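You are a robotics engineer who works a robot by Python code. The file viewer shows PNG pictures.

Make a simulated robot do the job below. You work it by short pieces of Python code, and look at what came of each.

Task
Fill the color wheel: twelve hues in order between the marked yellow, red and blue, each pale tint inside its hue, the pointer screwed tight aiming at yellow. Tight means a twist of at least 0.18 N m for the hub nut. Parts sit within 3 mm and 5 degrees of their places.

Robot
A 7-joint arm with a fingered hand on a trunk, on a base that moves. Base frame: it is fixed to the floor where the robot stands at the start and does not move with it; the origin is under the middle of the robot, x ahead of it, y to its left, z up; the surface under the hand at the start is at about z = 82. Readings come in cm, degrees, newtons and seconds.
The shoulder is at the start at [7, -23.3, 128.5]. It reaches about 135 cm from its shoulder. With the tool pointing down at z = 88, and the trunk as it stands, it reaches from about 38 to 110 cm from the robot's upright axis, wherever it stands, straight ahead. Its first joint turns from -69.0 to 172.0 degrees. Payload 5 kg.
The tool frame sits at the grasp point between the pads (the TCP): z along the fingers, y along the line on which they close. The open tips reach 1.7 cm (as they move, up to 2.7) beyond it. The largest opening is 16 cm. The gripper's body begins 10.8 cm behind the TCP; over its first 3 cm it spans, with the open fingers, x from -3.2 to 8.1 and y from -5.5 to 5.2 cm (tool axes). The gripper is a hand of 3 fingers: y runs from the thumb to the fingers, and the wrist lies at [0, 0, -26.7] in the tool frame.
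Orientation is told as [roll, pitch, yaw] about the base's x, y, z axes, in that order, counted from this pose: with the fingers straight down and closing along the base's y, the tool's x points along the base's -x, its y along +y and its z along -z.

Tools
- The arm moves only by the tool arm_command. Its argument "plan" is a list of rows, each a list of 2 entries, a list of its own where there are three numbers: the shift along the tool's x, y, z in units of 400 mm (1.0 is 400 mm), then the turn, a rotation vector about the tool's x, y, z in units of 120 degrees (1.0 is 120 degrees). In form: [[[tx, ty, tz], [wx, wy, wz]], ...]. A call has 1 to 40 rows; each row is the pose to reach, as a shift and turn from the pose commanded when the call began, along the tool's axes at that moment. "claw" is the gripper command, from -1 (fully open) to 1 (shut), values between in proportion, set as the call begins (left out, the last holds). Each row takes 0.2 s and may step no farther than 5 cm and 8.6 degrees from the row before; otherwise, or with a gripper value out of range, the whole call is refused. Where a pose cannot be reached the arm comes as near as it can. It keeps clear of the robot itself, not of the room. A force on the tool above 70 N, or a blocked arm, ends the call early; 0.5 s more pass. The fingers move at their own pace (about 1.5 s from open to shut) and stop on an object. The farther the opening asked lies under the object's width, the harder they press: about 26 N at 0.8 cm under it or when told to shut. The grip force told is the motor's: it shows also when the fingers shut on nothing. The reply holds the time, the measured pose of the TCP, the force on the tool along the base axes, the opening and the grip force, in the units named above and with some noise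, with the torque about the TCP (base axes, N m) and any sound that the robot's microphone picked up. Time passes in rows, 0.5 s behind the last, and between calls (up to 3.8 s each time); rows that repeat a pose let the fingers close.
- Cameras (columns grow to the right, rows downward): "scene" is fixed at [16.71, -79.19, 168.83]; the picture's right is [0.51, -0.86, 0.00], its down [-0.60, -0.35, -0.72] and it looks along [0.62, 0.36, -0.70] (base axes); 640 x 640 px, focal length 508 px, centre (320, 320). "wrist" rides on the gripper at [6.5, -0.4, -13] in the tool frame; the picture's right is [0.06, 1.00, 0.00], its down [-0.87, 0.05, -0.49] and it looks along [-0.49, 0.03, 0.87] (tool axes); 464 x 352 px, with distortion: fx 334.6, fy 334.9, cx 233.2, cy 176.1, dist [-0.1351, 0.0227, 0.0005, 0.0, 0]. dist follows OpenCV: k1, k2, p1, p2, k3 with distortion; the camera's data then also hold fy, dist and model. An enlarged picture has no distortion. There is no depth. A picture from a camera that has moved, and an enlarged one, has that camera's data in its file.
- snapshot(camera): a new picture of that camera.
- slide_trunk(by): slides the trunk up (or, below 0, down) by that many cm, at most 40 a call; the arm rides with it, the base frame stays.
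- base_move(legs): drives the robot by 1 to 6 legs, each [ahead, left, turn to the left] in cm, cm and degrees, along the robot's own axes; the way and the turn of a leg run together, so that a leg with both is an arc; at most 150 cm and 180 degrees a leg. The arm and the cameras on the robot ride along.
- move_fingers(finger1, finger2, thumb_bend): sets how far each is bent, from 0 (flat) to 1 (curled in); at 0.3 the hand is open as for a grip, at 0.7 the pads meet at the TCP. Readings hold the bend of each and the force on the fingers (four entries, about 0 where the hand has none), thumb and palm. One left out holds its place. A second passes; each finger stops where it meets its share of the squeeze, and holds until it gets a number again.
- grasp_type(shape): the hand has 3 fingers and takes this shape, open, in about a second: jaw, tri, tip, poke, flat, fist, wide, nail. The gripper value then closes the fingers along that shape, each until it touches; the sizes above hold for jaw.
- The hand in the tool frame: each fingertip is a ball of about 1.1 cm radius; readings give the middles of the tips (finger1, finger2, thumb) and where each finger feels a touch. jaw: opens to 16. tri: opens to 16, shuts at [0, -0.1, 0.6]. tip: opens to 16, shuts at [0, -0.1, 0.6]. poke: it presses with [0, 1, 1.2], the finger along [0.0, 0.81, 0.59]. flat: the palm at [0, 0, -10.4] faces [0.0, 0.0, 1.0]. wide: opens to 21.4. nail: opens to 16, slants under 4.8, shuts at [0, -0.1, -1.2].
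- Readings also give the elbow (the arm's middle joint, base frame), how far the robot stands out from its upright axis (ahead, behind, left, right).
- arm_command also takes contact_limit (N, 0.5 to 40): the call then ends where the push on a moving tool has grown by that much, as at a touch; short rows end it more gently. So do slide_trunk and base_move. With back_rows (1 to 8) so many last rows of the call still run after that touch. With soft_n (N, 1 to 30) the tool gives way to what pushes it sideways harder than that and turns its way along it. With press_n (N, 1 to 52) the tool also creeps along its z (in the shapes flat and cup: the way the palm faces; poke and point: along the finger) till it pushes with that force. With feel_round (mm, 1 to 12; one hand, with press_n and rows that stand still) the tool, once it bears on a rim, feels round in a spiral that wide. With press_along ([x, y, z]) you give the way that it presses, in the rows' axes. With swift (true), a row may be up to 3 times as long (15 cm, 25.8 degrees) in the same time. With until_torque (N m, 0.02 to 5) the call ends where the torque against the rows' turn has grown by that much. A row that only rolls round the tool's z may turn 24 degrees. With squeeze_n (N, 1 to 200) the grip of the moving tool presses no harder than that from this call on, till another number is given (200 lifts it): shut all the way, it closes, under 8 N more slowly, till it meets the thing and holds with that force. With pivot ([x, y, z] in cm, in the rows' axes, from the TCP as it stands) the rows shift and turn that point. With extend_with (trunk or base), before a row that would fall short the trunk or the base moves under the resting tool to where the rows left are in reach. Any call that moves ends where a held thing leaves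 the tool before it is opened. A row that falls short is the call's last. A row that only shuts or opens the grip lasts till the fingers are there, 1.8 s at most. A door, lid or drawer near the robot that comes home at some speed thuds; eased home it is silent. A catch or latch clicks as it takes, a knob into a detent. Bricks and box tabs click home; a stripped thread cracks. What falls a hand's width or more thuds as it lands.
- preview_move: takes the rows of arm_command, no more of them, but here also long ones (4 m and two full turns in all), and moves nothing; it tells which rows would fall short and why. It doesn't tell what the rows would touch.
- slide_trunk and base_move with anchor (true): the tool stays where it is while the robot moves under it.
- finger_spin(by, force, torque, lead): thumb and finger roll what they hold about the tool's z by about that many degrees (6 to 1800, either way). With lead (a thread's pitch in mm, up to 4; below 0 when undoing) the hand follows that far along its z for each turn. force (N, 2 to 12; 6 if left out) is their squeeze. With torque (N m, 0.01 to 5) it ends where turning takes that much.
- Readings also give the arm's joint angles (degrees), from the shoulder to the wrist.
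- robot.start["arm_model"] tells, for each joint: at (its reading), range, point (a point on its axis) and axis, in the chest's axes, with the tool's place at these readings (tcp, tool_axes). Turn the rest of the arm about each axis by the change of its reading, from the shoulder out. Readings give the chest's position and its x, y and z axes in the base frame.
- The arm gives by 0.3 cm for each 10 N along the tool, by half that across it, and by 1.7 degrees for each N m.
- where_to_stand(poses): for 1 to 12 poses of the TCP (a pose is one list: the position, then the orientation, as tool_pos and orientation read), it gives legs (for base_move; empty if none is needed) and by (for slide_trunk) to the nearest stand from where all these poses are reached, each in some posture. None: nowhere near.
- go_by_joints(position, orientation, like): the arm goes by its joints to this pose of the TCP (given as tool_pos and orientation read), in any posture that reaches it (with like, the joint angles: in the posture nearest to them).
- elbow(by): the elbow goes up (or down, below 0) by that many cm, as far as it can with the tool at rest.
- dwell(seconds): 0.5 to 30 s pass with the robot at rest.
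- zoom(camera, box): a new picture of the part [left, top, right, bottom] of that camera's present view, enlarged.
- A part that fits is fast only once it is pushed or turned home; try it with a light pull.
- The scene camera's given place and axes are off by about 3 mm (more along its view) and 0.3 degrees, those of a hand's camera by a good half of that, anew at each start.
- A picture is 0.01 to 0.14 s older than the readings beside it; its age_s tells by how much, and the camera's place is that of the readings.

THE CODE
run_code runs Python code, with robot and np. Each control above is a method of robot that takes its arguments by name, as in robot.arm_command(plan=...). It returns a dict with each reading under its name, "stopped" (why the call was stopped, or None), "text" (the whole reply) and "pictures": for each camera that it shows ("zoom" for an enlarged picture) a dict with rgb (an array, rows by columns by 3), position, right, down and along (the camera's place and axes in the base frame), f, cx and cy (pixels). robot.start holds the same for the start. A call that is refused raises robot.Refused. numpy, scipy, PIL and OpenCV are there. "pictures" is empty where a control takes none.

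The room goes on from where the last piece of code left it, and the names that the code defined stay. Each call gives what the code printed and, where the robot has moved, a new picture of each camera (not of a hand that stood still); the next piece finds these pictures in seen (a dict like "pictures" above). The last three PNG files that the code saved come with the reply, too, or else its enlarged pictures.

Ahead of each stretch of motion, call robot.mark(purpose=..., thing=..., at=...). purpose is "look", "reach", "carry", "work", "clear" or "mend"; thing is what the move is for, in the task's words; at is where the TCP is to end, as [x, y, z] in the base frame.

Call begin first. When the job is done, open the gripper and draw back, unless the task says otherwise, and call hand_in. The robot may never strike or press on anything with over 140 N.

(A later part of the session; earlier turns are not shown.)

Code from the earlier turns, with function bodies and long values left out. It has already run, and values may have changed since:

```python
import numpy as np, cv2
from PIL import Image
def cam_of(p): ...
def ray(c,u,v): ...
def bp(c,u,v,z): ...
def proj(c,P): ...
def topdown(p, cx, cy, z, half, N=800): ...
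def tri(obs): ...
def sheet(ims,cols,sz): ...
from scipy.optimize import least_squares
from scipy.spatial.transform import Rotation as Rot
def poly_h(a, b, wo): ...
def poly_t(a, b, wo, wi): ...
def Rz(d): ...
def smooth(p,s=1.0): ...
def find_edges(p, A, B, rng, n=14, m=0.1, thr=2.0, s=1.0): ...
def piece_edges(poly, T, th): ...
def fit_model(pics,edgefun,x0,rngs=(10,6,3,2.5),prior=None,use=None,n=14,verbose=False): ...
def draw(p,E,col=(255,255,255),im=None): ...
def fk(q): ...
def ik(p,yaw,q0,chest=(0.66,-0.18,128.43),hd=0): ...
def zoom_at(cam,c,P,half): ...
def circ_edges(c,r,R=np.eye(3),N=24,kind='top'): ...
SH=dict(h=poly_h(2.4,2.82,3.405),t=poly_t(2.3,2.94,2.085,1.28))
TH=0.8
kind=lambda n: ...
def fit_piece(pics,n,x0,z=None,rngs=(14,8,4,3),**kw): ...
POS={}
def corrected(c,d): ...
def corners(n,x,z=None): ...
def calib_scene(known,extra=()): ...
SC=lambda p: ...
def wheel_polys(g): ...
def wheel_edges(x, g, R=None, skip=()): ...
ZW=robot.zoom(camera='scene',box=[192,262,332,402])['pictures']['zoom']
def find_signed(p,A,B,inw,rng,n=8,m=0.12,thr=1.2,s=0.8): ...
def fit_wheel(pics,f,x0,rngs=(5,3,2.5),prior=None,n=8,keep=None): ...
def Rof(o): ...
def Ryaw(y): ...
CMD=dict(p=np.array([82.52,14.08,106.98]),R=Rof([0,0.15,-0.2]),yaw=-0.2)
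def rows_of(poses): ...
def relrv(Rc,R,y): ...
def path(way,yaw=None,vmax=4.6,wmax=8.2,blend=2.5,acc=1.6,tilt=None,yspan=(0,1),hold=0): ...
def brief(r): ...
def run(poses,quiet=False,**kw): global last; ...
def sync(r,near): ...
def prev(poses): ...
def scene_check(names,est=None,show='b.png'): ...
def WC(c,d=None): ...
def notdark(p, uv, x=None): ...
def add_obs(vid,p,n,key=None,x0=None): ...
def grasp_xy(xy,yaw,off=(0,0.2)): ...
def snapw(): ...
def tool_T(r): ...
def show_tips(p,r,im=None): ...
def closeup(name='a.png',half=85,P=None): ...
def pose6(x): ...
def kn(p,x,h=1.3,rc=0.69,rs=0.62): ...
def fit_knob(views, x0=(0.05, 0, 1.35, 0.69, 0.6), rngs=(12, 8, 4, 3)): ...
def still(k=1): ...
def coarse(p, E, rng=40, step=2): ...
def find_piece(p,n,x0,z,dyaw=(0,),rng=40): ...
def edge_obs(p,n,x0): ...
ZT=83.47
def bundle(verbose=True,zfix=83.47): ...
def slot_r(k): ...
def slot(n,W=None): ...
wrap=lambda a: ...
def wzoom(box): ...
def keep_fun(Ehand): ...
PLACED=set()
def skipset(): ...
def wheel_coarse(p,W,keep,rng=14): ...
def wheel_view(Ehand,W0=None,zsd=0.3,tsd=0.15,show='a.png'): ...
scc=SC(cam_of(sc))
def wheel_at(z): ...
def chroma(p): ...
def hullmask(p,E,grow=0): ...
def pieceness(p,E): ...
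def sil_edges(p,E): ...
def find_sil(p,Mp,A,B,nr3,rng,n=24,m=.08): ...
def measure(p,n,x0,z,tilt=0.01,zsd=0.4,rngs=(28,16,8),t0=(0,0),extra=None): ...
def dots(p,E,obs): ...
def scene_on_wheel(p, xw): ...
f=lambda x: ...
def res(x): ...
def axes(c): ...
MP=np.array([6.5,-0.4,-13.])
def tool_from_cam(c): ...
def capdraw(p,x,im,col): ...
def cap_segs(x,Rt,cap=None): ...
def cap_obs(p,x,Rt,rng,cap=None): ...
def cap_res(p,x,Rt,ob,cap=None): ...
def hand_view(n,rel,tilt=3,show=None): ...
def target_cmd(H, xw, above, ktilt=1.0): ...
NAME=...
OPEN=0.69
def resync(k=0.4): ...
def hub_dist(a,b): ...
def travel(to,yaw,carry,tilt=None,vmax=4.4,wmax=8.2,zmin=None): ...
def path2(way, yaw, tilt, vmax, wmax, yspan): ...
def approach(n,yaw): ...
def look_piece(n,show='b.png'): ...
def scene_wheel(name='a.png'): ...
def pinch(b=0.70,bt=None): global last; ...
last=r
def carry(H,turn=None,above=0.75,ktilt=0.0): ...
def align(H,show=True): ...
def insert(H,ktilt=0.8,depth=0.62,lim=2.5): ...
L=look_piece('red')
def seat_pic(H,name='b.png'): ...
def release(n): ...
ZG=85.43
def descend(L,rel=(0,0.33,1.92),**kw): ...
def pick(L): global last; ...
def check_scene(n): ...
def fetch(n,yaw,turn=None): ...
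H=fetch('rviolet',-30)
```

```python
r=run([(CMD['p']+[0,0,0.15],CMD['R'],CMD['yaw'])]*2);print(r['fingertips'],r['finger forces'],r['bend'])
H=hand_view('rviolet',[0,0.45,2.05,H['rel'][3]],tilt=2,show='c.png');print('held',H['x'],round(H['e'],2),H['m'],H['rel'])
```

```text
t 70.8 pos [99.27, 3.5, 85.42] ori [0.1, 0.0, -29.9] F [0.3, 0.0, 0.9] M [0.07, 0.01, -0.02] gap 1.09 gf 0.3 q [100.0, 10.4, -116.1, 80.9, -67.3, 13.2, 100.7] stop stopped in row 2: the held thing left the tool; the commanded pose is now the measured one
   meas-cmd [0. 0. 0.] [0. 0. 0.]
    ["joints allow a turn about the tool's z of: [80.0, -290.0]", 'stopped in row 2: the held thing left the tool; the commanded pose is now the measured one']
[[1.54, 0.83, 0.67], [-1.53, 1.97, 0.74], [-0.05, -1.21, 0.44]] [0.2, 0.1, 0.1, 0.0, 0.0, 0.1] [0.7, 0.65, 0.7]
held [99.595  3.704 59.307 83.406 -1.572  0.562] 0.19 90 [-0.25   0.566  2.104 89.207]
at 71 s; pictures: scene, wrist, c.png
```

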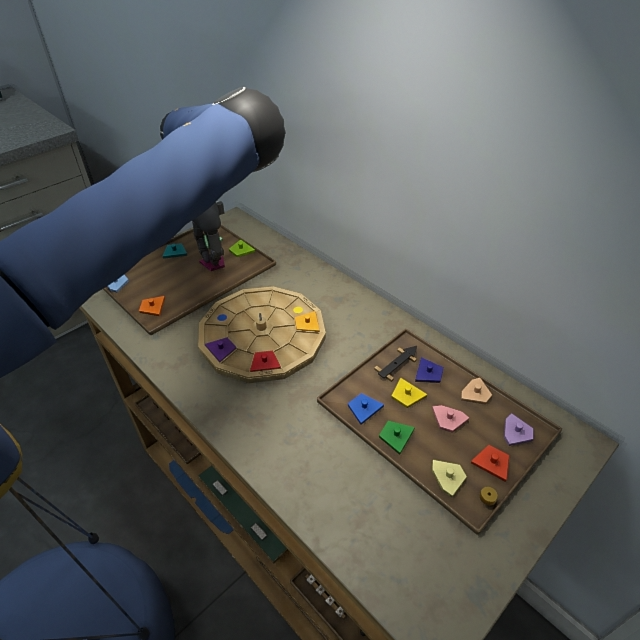

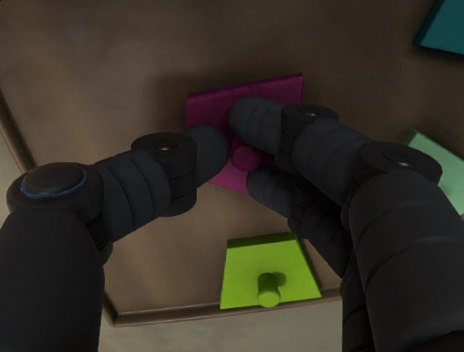

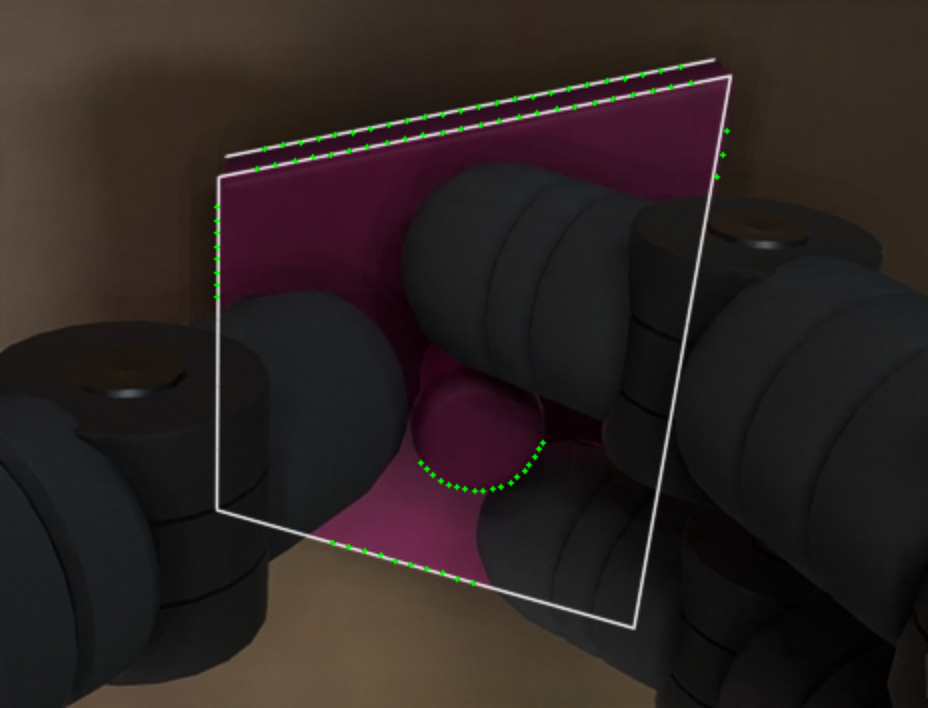

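```python
CMD['R']=Ryaw(-30);CMD['yaw']=-30;resync(.5)
r=pinch();ff=np.array(r['finger forces'])[[0,1,4]]
H=hand_view('rviolet',[0,0.4,2.05,H['rel'][3]],tilt=.5,show='c.png');print('held',H['x'],round(H['e'],2),H['m'],H['rel'])
if ff.min()>=0.7 and abs(H['rel'][0])<.2:
    carry(H);H=align(H)
```

```text
pinch [[1.49, 1.12, 0.66], [-1.56, 0.78, 0.59], [0.07, -1.24, 0.6]] [1.6, 2.6, 0.1, 0.0, 2.0, 0.0] [0.69, 0.71, 0.7] [[0.71, 0.78, 0.79], [-0.68, 0.7, 0.75], [-0.05, -0.08, 0.79]] gf 3.4 F [0.2, -0.5, 1.1]
held [99.277  3.644 58.295 83.535 -0.187 -0.05 ] 0.19 84 [ 0.008  0.372  2.016 88.295]
rviolet 21 rows every row is in reach yaw 100.5
t 74.8 pos [88.51, -8.39, 94.11] ori [0.2, -0.2, 30.0] F [-0.2, 0.2, -0.2] M [-0.01, -0.01, -0.02] gap 1.23 gf 0.0 q [113.6, 24.1, -121.9, 106.2, -63.1, 14.3, 49.4] stop stopped in row 11: the held thing left the tool; the commanded pose is now the measured one
   meas-cmd [0. 0. 0.] [0. 0. 0.]
    ["joints allow a turn about the tool's z of: [120.0, -230.0]", 'stopped in row 11: the held thing left the tool; the commanded pose is now the measured one']
   [[1.52, 1.03, 0.57], [-1.38, 1.18, 0.74], [-0.05, -1.19, 0.46]] [0.1, 0.0, 0.0, 0.0, 0.0, 0.1]
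hand [ 88.469  -8.096 118.583  92.045   0.381  -0.738] 0.29 24 [-0.048  0.291  2.06  88.583]
wheel [ 84.187 -23.459  84.432 -21.325  -0.316   0.211] 0.14 243 2.94
off [15.14 17.02] -70.09 top above rim 7.61
at 75 s; pictures: scene, wrist, c.png, b.png, a.png
```

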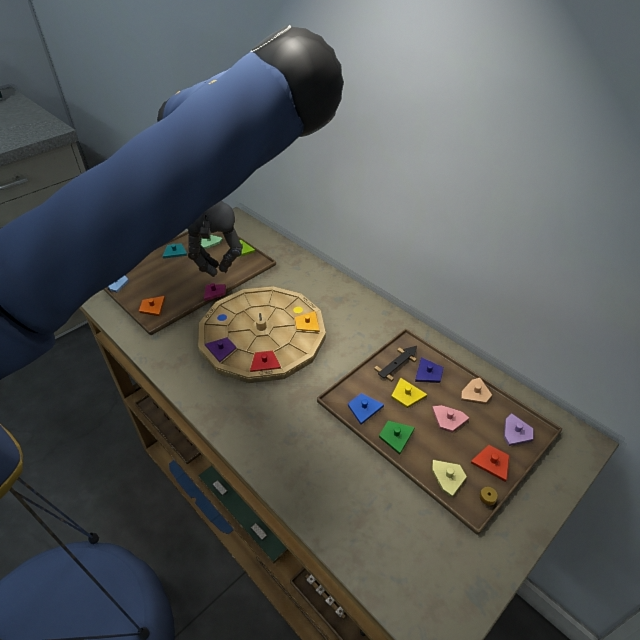

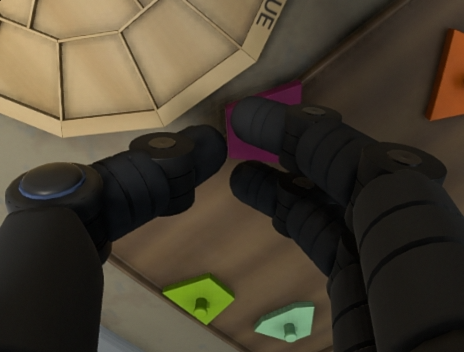

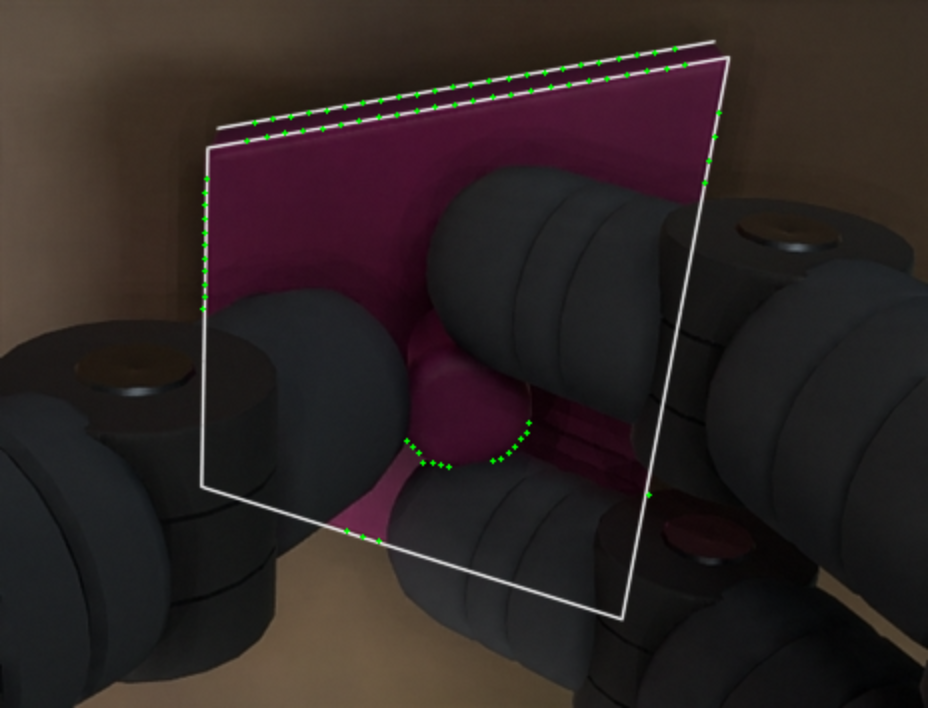

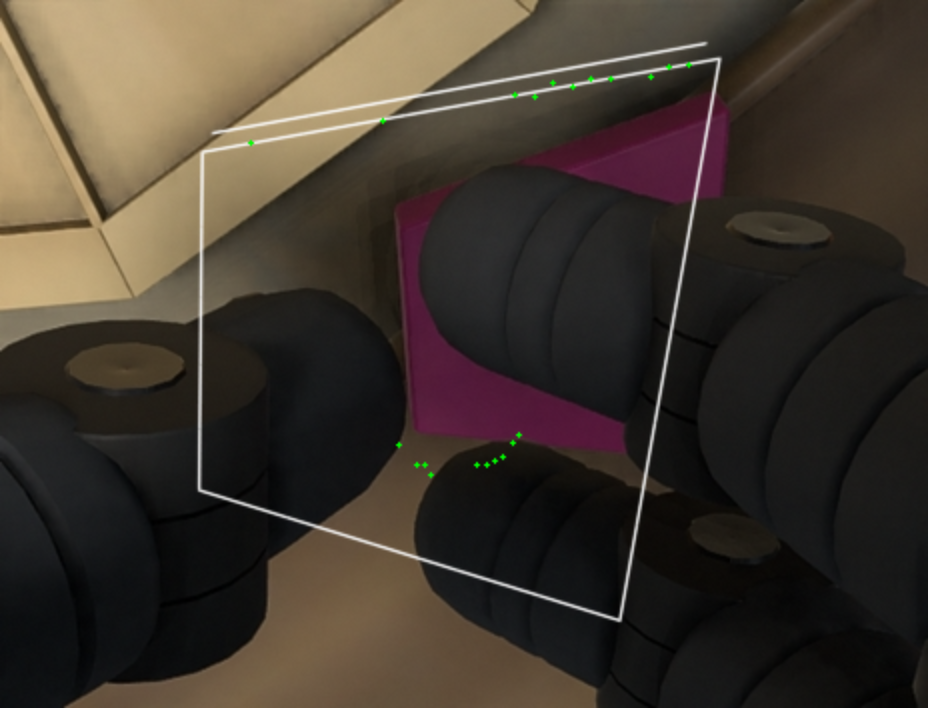

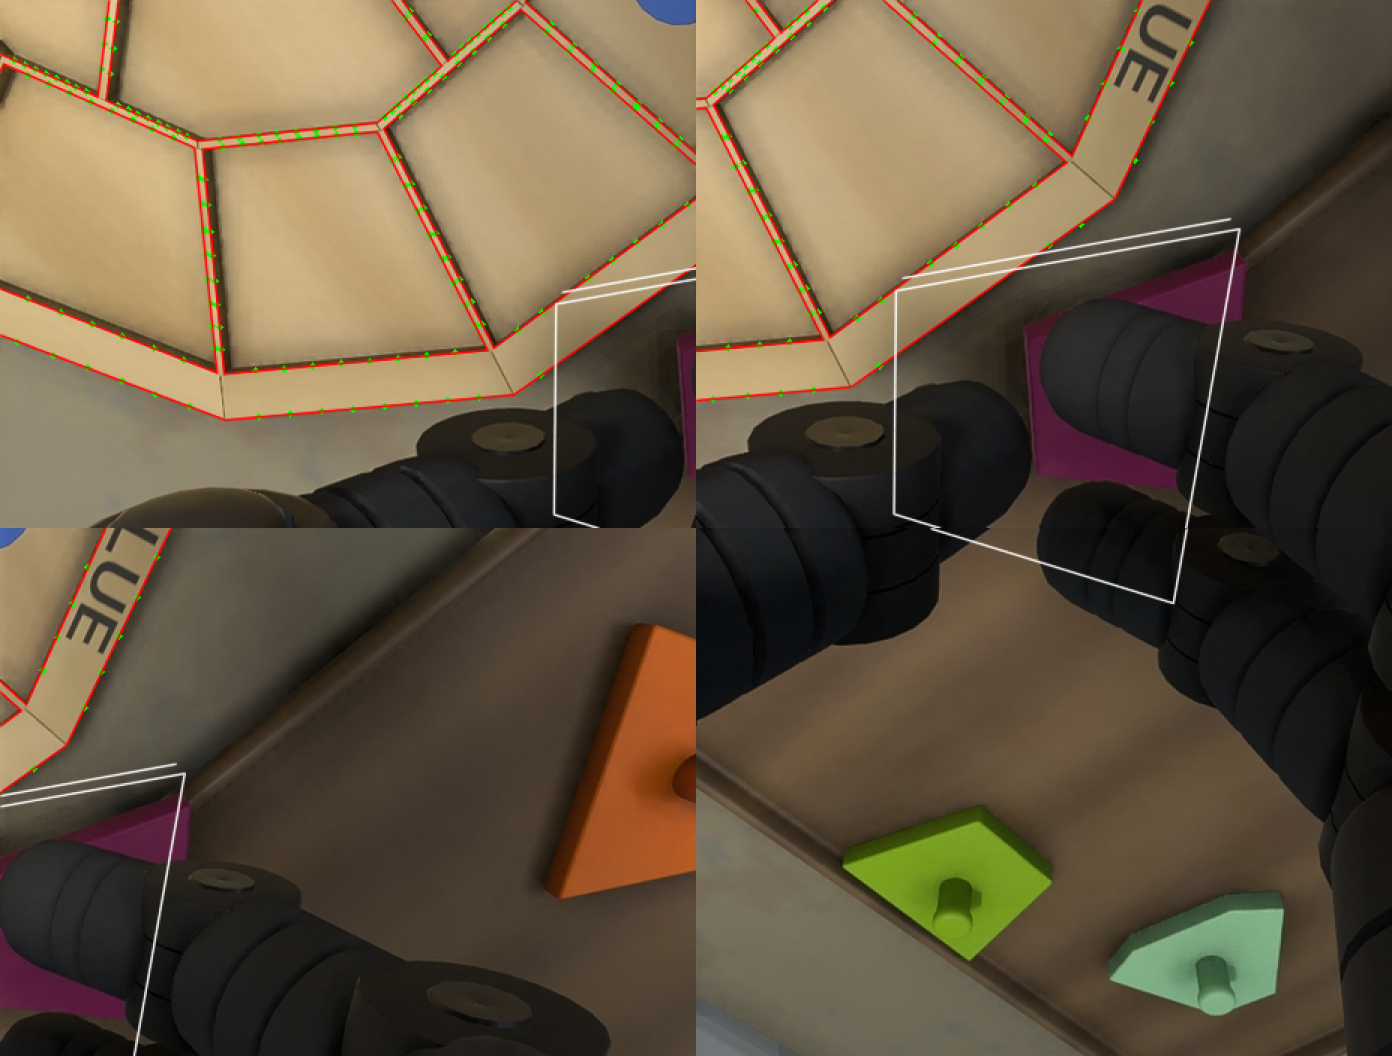

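```python
CMD['R']=Ryaw(30.0);CMD['yaw']=30.0
P=bp(scc,216,291,83.9);print(P)
p=SC(zoom_at('scene',scc,P,30));Image.fromarray(p['rgb']).save('a.png')
Image.fromarray(topdown(p,P[0],P[1],83.9,6,600)).save('b.png')
for n in ['orange','ygreen','teal','pblue']: check_scene(n)
```

```text
[89.777 -5.14  83.9  ]
scene orange [ 0.02  0.01 -0.  ] 0.11 144
scene ygreen [-0.01 -0.05  0.05] 0.12 80
scene teal [-0.01 -0.03  0.04] 0.14 115
scene pblue [-0.01 -0.01 -0.1 ] 0.09 122
at 75 s; pictures: a.png, b.png
```

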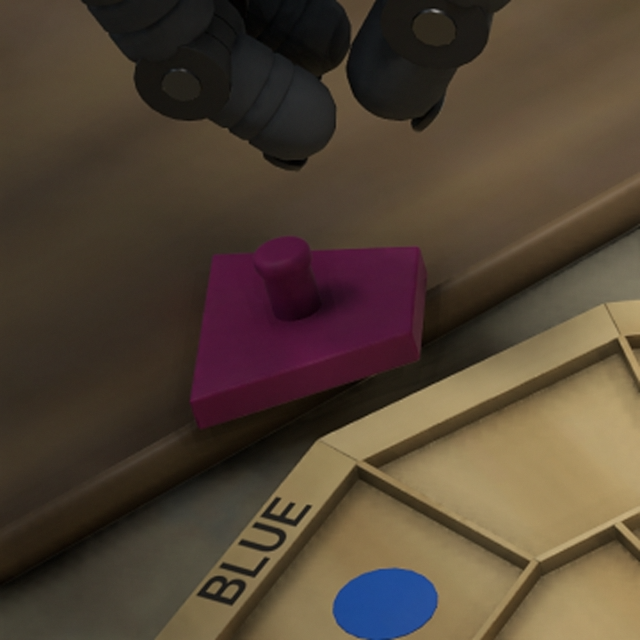

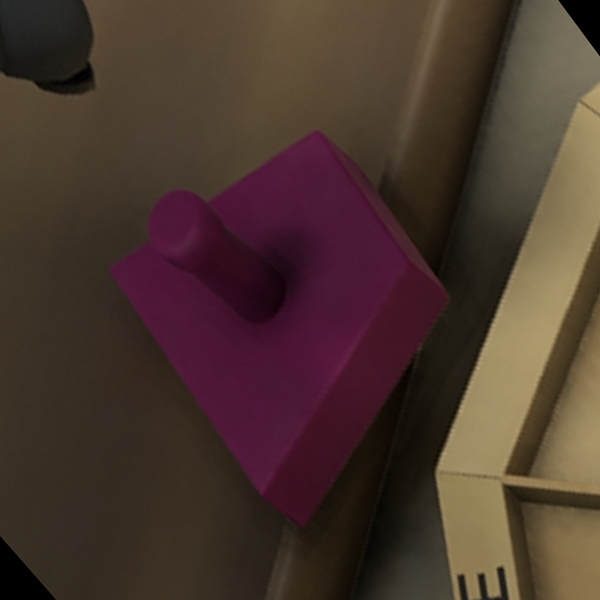

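```python
uvs=np.array([(213,256),(192,402),(411,337),(419,247)],float)
pw_=H['p'];f=lambda x:piece_edges(SH['h'],pose6(x),TH)
def res(x):
    R_,t_=pose6(x);C=np.c_[SH['h'],np.zeros(4)]@R_.T+t_
    return np.r_[(proj(p,C)-uvs).ravel(),(proj(p,t_+R_[:,2]*1.65)-[283,254]),((C-R_[:,2]*TH)[:,2].min()-(ZT-TH))*30]
s=least_squares(res,[89.8,-4.3,136,84,-10,0]);print(s.x,s.fun.round(1))
xs,e,m,E=measure(p,'rviolet',s.x[:3],s.x[3],tilt=4,zsd=.05,rngs=(8,6,6),t0=s.x[4:6]);print(xs,e,m)
Image.fromarray(dots(p,E,measure.obs)).save('a.png')
wc,_=snapw();pw_=WC(zoom_at('wrist',WC(wc),xs[[0,1,3]],60))
xw_,e,m,E=measure(pw_,'rviolet',xs[:3],xs[3],tilt=1,zsd=.1,rngs=(20,12,6),t0=xs[4:6]);print(xw_,e,m)
Image.fromarray(cv2.resize(dots(pw_,E,measure.obs),None,fx=2,fy=2)).save('b.png')
R_,t_=pose6(xs);print(np.c_[SH['h'],-TH*np.ones(4)]@R_.T+t_)
```

```text
[ 89.521  -4.806 127.215  84.239 -10.409   3.147] [-0.6 -0.9 -1.4  1.7  1.2 -1.9  0.8  1.6 -0.  -0.6 -0.2]
[ 89.545  -4.775 127.036  84.251 -10.826   2.94 ] 0.12775664346836324 113
[ 89.499  -4.805 126.698  84.297 -11.652   3.652] 0.18572663249793717 75
[[90.763 -1.015 82.652]
 [85.325 -5.038 83.705]
 [89.619 -8.341 84.114]
 [92.822 -5.97  83.494]]
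at 75 s; pictures: a.png, b.png
```

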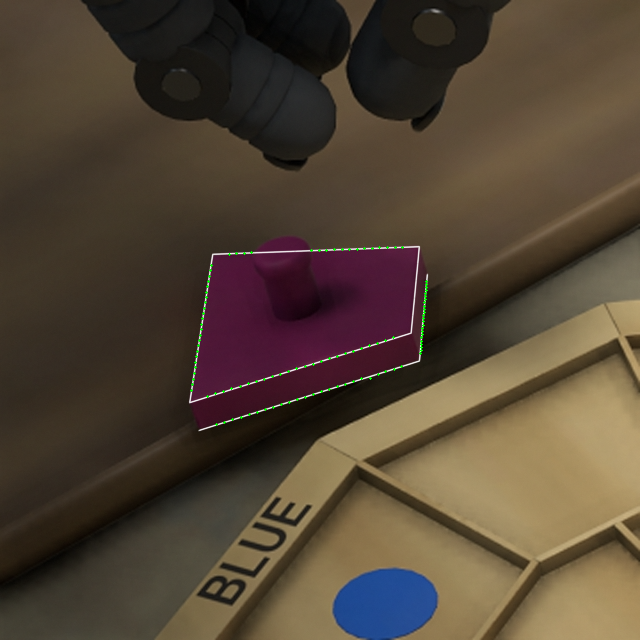

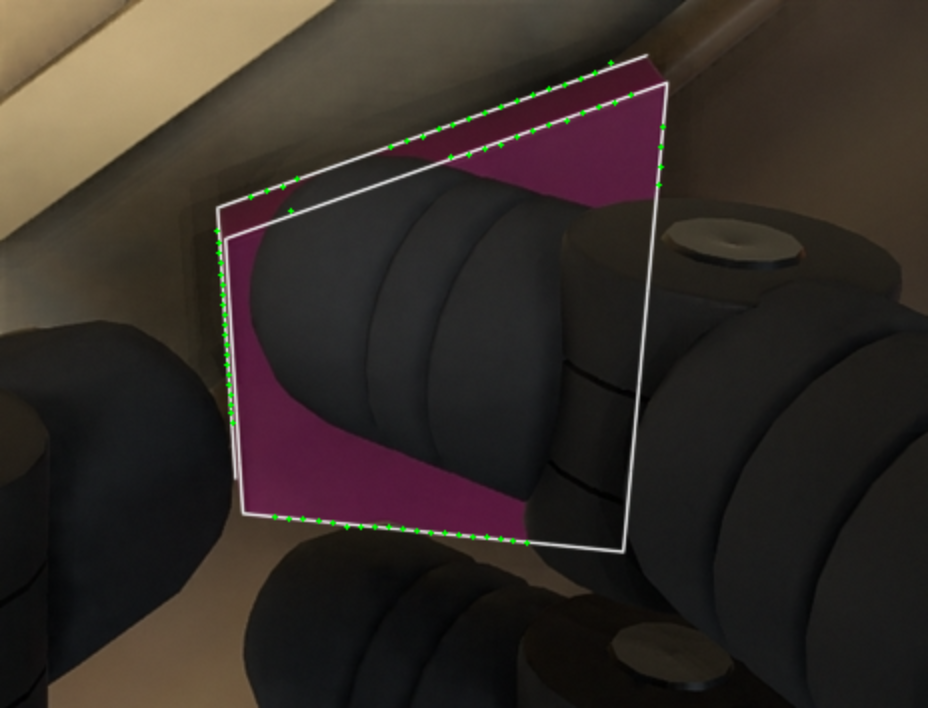

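```python
OPEN=0.75
xp=(xs+xw_)/2;xp[4:6]=[-11,3.2];Rp,tp=pose6(xp);tl=np.array([xp[4],xp[5],0]);Rg=Rot.from_rotvec(np.radians(tl)).as_matrix()@Ryaw(30)
hov=tp-Rg@[0,0.33,4.5];ps=path([hov+Rp[:,2]*2,hov],yaw=30,tilt=tl,vmax=1.3);print(len(ps),prev(ps).split('\n')[0])
robot.mark(purpose='mend',thing=NAME['rviolet'],at=[float(a) for a in tp-Rg@[0,0.33,1.95]])
r=run(ps,claw=OPEN);print(r['fingertips'])
wc,_=snapw();p=WC(zoom_at('wrist',WC(wc),tp,85));R,t=tool_from_cam(p)
x,e,m,E=measure(p,'rviolet',xp[:3],xp[3],tilt=.6,zsd=.2,t0=xp[4:6]);print(x,e,m,R.T@(x[[0,1,3]]-t),t-CMD['p'])
Image.fromarray(cv2.resize(dots(p,E,measure.obs),None,fx=1.5,fy=1.5)).save('b.png')
```

```text
8 every row is in reach
t 76.8 pos [89.93, -4.21, 88.57] ori [-7.7, 8.0, 29.1] F [0.2, 0.3, 0.0] M [0.0, 0.0, -0.03] gap 1.86 gf 0.1 q [109.1, 11.3, -124.3, 95.6, -69.6, 17.1, 50.1] stop None
   meas-cmd [-0.01  0.   -0.16] [ 0.36 -0.08 -0.36]
    ["joints allow a turn about the tool's z of: [120.0, -230.0]"]
[[1.49, 2.02, 0.67], [-1.58, 1.96, 0.68], [0.0, -2.22, 0.49]]
[ 89.547  -4.713 126.949  84.366 -11.361   3.716] 0.14668111759357735 83 [-0.015  0.382  4.445] [ 0.036 -0.01   0.05 ]
at 77 s; pictures: scene, wrist, b.png
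```

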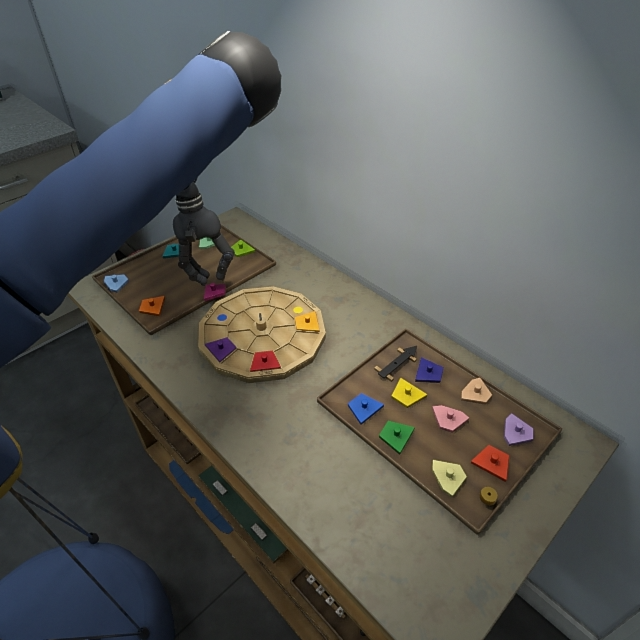

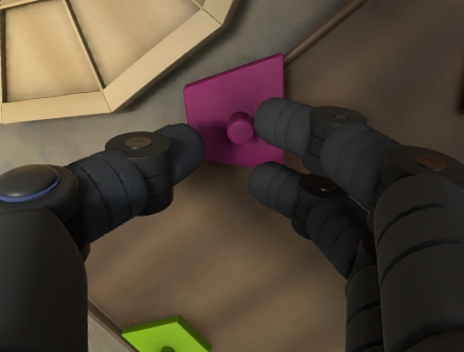

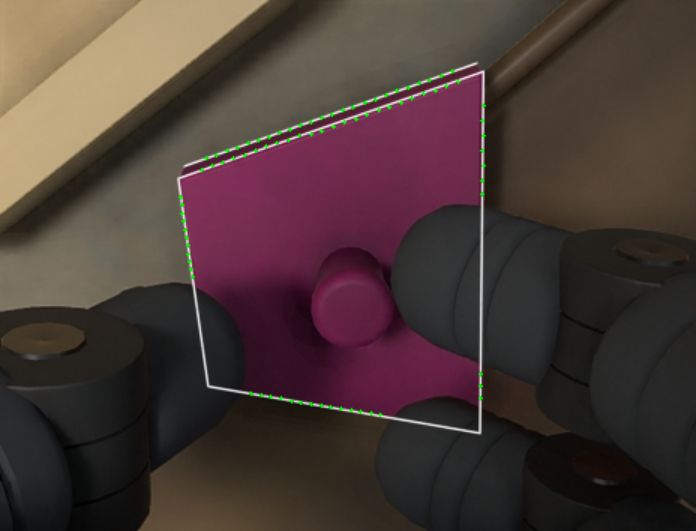

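```python
pn=CMD['p']+x[[0,1,3]]-R@np.array([0,0.33,1.9])-t
r=run(path([pn],tilt=tl,vmax=1.0,acc=1.2));print(r['finger forces'])
r=run(still(1),claw=1,squeeze_n=2.2);print(r['fingertips'],r['finger forces'],r['bend'])
def hand_view(n,rel,tilt=3,show=None,t0=(0,0)):
    wc,_=snapw();R,tt=tool_from_cam(WC(wc));t=tt+R@np.array(rel[:3])
    ph=WC(zoom_at('wrist',wc,t+R@[0.5,0,0],86))
    x,e,m,E=measure(ph,n,[t[0],t[1],CMD['yaw']+rel[3]],t[2],tilt=tilt,zsd=0.15,t0=t0);o1=measure.obs
    f=lambda x:piece_edges(SH[kind(n)],pose6(x),TH);z=t[2]
    for rng in (5,2.5):
        ob=cap_obs(ph,x,R,rng)
        def res(x):
            E=f(x);r=np.concatenate([w*((proj(ph,E[ei][0]+(E[ei][1]-E[ei][0])*M[:,:1])-M[:,1:3])*M[:,3:5]).sum(1) for ei,M,w in o1]+[0.8*cap_res(ph,x,R,ob)])
            r=np.sign(r)*.7*np.sqrt(np.log1p((r/.7)**2));return np.r_[r,np.array([(x[3]-z)/.15,(x[4]-t0[0])/tilt,(x[5]-t0[1])/tilt])*1.0]
        s=least_squares(res,x);x=s.x
    relp=np.r_[R.T@(x[[0,1,3]]-tt),wrap(x[2]-CMD['yaw'])]
    if show:
        im=dots(ph,f(x),o1+[(0,M,1) for i,M in ob]);Image.fromarray(cv2.resize(im,None,fx=1.5,fy=1.5)).save(show)
    return dict(x=x,e=np.median(abs(s.fun)),m=len(s.fun),E=f(x),p=ph,rel=relp,R=R,t=tt,n=n)
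H=hand_view('rviolet',[0,.36,1.95,97],tilt=2,show='b.png',t0=tl[:2]);print(H['x'],H['e'],H['m'],H['rel'])
```

```text
t 77.9 pos [89.76, -4.59, 86.22] ori [-7.8, 8.1, 29.0] F [-0.8, 0.3, 0.4] M [0.07, -0.02, 0.02] gap 1.86 gf 0.0 q [107.5, 11.1, -125.5, 95.4, -68.3, 15.5, 50.3] stop None
   meas-cmd [-0.02  0.04 -0.  ] [ 0.23 -0.04 -0.45]
    ["joints allow a turn about the tool's z of: [120.0, -230.0]"]
[0.0, 0.0, 0.0, 0.0, 0.0, 0.0]
t 79.0 pos [89.76, -4.58, 86.25] ori [-7.8, 8.0, 29.0] F [0.5, -0.7, 0.0] M [0.0, 0.03, 0.0] gap 0.0 gf 2.2 q [107.6, 11.2, -125.5, 95.5, -68.2, 15.5, 50.3] stop None
   meas-cmd [-0.02  0.05  0.03] [ 0.28 -0.13 -0.45]
    ['mean force: [0.13, 0.25, -0.12]', 'touch: [[0.7, 0.86, 0.69], [-0.71, 0.92, 0.77], [0.04, -0.11, 0.66]]', "joints allow a turn about the tool's z of: [120.0, -230.0]"]
[[1.55, 1.01, 0.69], [-1.52, 1.07, 0.67], [-0.03, -1.13, 0.52]] [2.0, 2.0, 0.1, 0.1, 2.1, 0.1] [0.7, 0.7, 0.7]
[ 89.625  -4.575 127.326  84.461 -11.398   1.752] 0.36867986867422187 87 [-0.056  0.397  1.993 97.326]
at 79 s; pictures: scene, wrist, b.png
```

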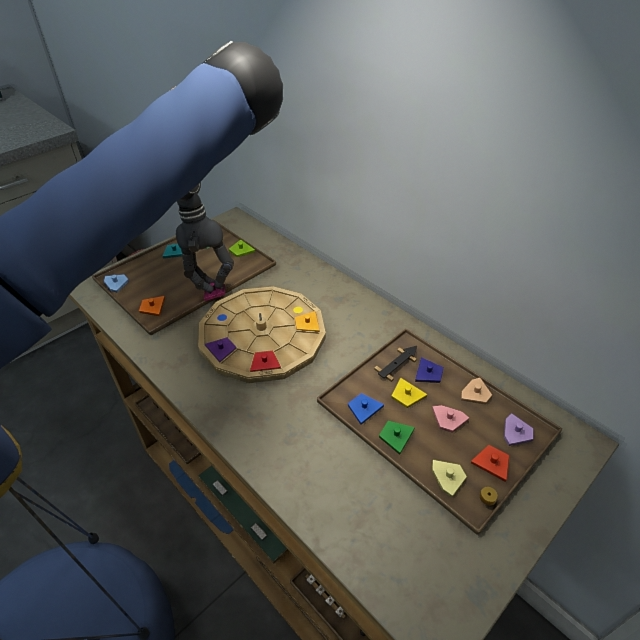

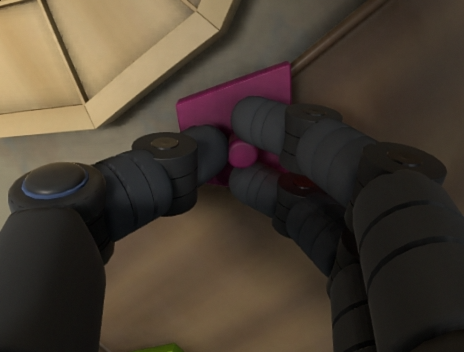

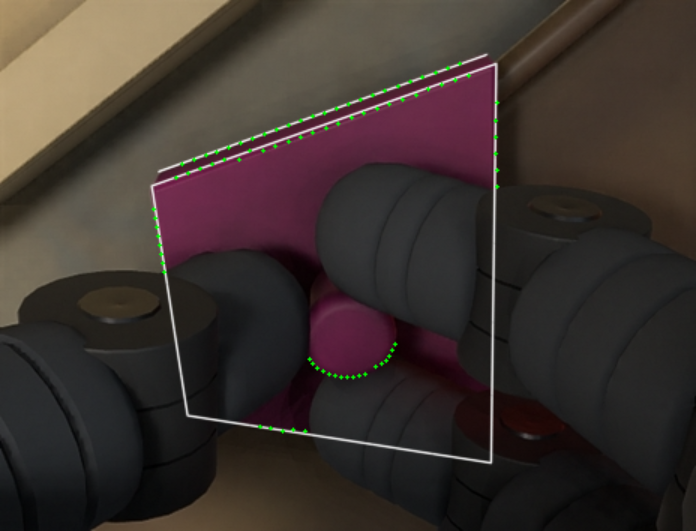

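```python
r=run(path([CMD['p']+Rp[:,2]*0.8],tilt=tl,vmax=.6));print(r['fingertips'],r['finger forces'],r['bend'])
H=hand_view('rviolet',H['rel'],tilt=3,t0=tl[:2]);print(H['x'],H['e'],H['m'],H['rel'])
r=last=robot.dwell(seconds=2.0);print(r['time'],r['fingertips'],r['finger forces'],r['bend'],r.get('touch'),r['finger_gap'],r['grasp_force'])
H=hand_view('rviolet',H['rel'],tilt=3,show='b.png',t0=tl[:2]);print(H['x'],H['e'],H['m'],H['rel'])
Image.fromarray(zoom_at('scene',scc,H['x'][[0,1,3]],24)['rgb']).save('a.png')
```

```text
t 79.8 pos [89.8, -4.38, 87.05] ori [-7.8, 8.0, 29.1] F [0.7, 0.1, 0.0] M [0.01, -0.02, -0.02] gap 0.0 gf 2.0 q [108.1, 11.2, -125.1, 95.5, -68.6, 16.0, 50.3] stop None
   meas-cmd [-0.03  0.1   0.04] [ 0.28 -0.13 -0.35]
    ['touch: [[0.7, 0.79, 0.7], [-0.76, 0.9, 0.62], [0.01, -0.11, 0.62]]', "joints allow a turn about the tool's z of: [120.0, -230.0]"]
[[1.53, 1.11, 0.55], [-1.51, 1.09, 0.62], [-0.03, -1.13, 0.52]] [2.0, 2.0, 0.1, 0.0, 2.2, 0.0] [0.7, 0.7, 0.7]
[ 89.594  -4.452 127.497  85.095 -14.503   2.288] 0.12473937764542586 77 [-0.075  0.428  1.961 97.497]
81.8 [[1.53, 1.11, 0.55], [-1.51, 1.09, 0.62], [-0.03, -1.13, 0.52]] [2.0, 2.0, 0.1, 0.0, 2.2, 0.1] [0.7, 0.7, 0.7] [[0.7, 0.71, 0.61], [-0.67, 0.94, 0.59], [0.0, -0.12, 0.66]] 0.0 2.2
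[ 89.577  -4.468 127.474  85.057 -14.616   2.176] 0.14500219574973142 78 [-0.079  0.427  1.967 97.474]
at 82 s; pictures: scene, wrist, b.png, a.png
```

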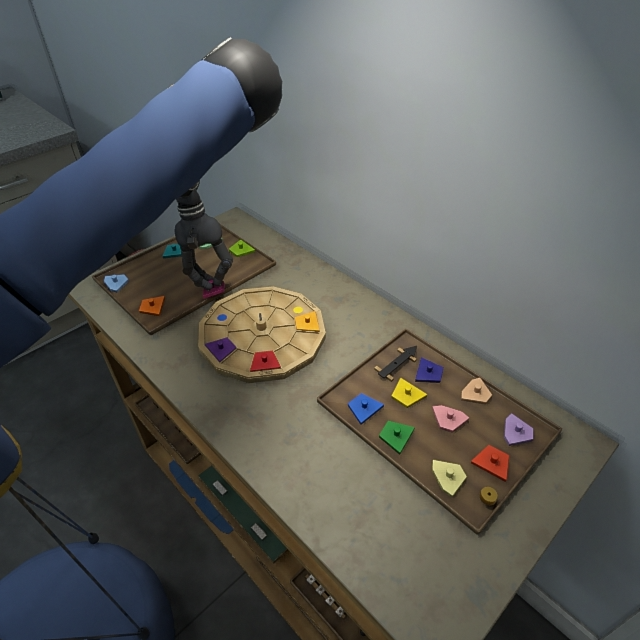

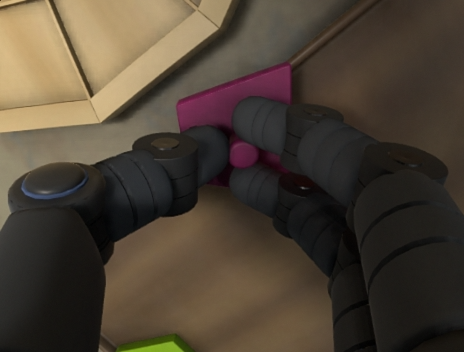

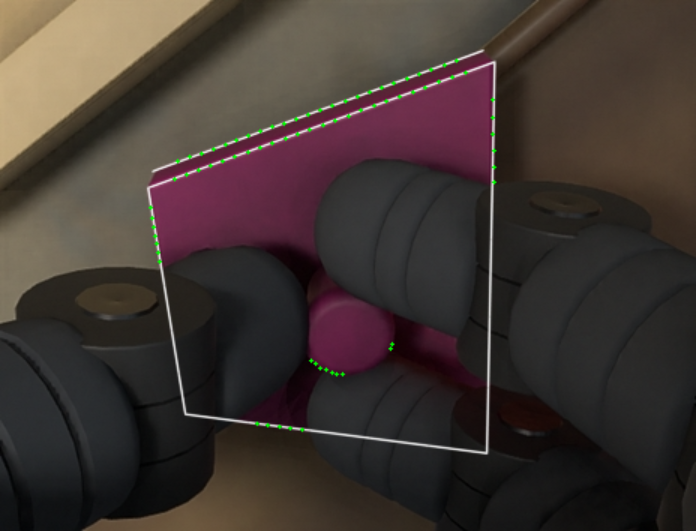

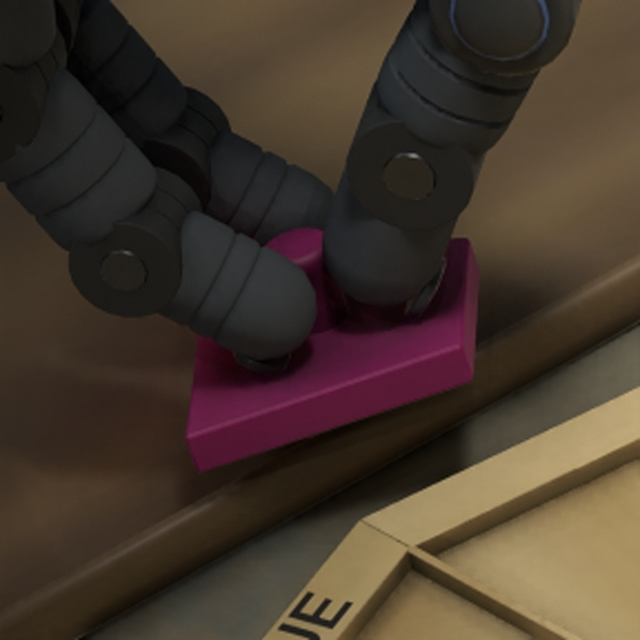

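```python
pz=SC(cam_of(ZW));Ws,_=wheel_at(84.52)
for nm,uv in (('stud',(311,236)),('hubtop',(314,266)),('base',(317,298))):
    zs=np.linspace(84,92,161);d=[np.linalg.norm(proj(pz,[Ws[0],Ws[1],z])-uv) for z in zs];print(nm,zs[np.argmin(d)],min(d))
WX=np.array([84.13,-23.41,84.45,-21.22])
def travel(to,yaw,carry,tilt=None,vmax=4.4,wmax=8.2,clear=None):
    p0=CMD['p'];zc=max(91.0 if carry else 90.2,to[2]+2.0);clear=clear or (7.0 if carry else 7.0)
    a,b,c=p0[:2],np.array(to[:2]),WX[:2];way=[[a[0],a[1],zc]]
    t=np.clip((c-a)@(b-a)/max((b-a)@(b-a),1e-9),0,1);q=a+t*(b-a);d=np.linalg.norm(q-c)
    if d<clear and 0<t<1:
        if min(np.linalg.norm(a-c),np.linalg.norm(b-c))>clear+2 and d>1.5:
            w=c+(q-c)/d*(clear+1.8);way.append([w[0],w[1],zc])
        else:
            zc=93.6 if carry else 92.4;way=[[a[0],a[1],zc]]
    way+=[[b[0],b[1],zc],list(to)]
    L=np.sum(np.linalg.norm(np.diff(np.vstack([p0,way]),axis=0),axis=1))
    return path2(way,yaw,tilt,vmax,wmax,(min(3.0,zc-p0[2])/L,1-0.5*(zc-to[2])/L))
def carry(H,turn=None,above=0.75,ktilt=0.0):
    n=H['n'];sl=slot(n);dy=wrap(sl[2]-H['x'][2]) if turn is None else turn+wrap(sl[2]-H['x'][2]-turn)
    yn=CMD['yaw']+dy;rel=H['rel'];to=np.r_[sl[:2],WX[2]+above+TH]-Ryaw(yn)@rel[:3]
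    ps=travel(to,yn,True,vmax=3.4,wmax=8.0);t=prev(ps).split('\n')[0];print(n,len(ps),'rows',t,'yaw',round(yn,1),'hub',round(min(np.linalg.norm(q[0][:2]-WX[:2]) for q in ps),1),'zmax',round(max(q[0][2] for q in ps),1))
    assert 'every row' in t,prev(ps)
    robot.mark(purpose='carry',thing=NAME[n],at=[float(to[0]),float(to[1]),float(to[2]-above-.5)])
    r=run(ps);print('  ',r['fingertips'],r['finger forces']);assert r['stopped'] is None;resync();return r
carry(H);H=align(H)
```

```text
stud 89.1 0.19425947565629811
hubtop 87.0 0.5841569929800848
base 84.7 1.2749686983173154
rviolet 13 rows every row is in reach yaw 91.3 hub 7.2 zmax 91.0
t 84.9 pos [73.54, -25.01, 87.79] ori [0.0, -0.1, 91.0] F [-0.2, 0.2, 0.2] M [-0.05, -0.01, 0.03] gap 0.0 gf 2.5 q [110.6, 46.0, -124.0, 127.3, -66.6, 0.0, -14.0] stop None
   meas-cmd [-0.17  0.15 -0.18] [ 0.1   0.   -0.31]
    ['touch: [[0.68, 0.72, 0.71], [-0.66, 0.94, 0.57], [-0.07, -0.06, 0.63]]', "joints allow a turn about the tool's z of: [190.0, -160.0]"]
   [[1.53, 1.11, 0.55], [-1.51, 1.09, 0.62], [-0.03, -1.13, 0.52]] [2.0, 1.9, 0.0, 0.0, 2.1, 0.1]
hand [ 73.042 -24.86  190.354  85.792  -6.203  -1.014] 0.16 60 [-0.33   0.47   2.019 99.048]
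wheel [ 84.294 -23.396  84.43  -21.27   -0.17   -0.068] 0.24 233 1.75
off [-0.4  0.2] 1.62 top above rim 1.36
at 85 s; pictures: scene, wrist, b.png, a.png
```

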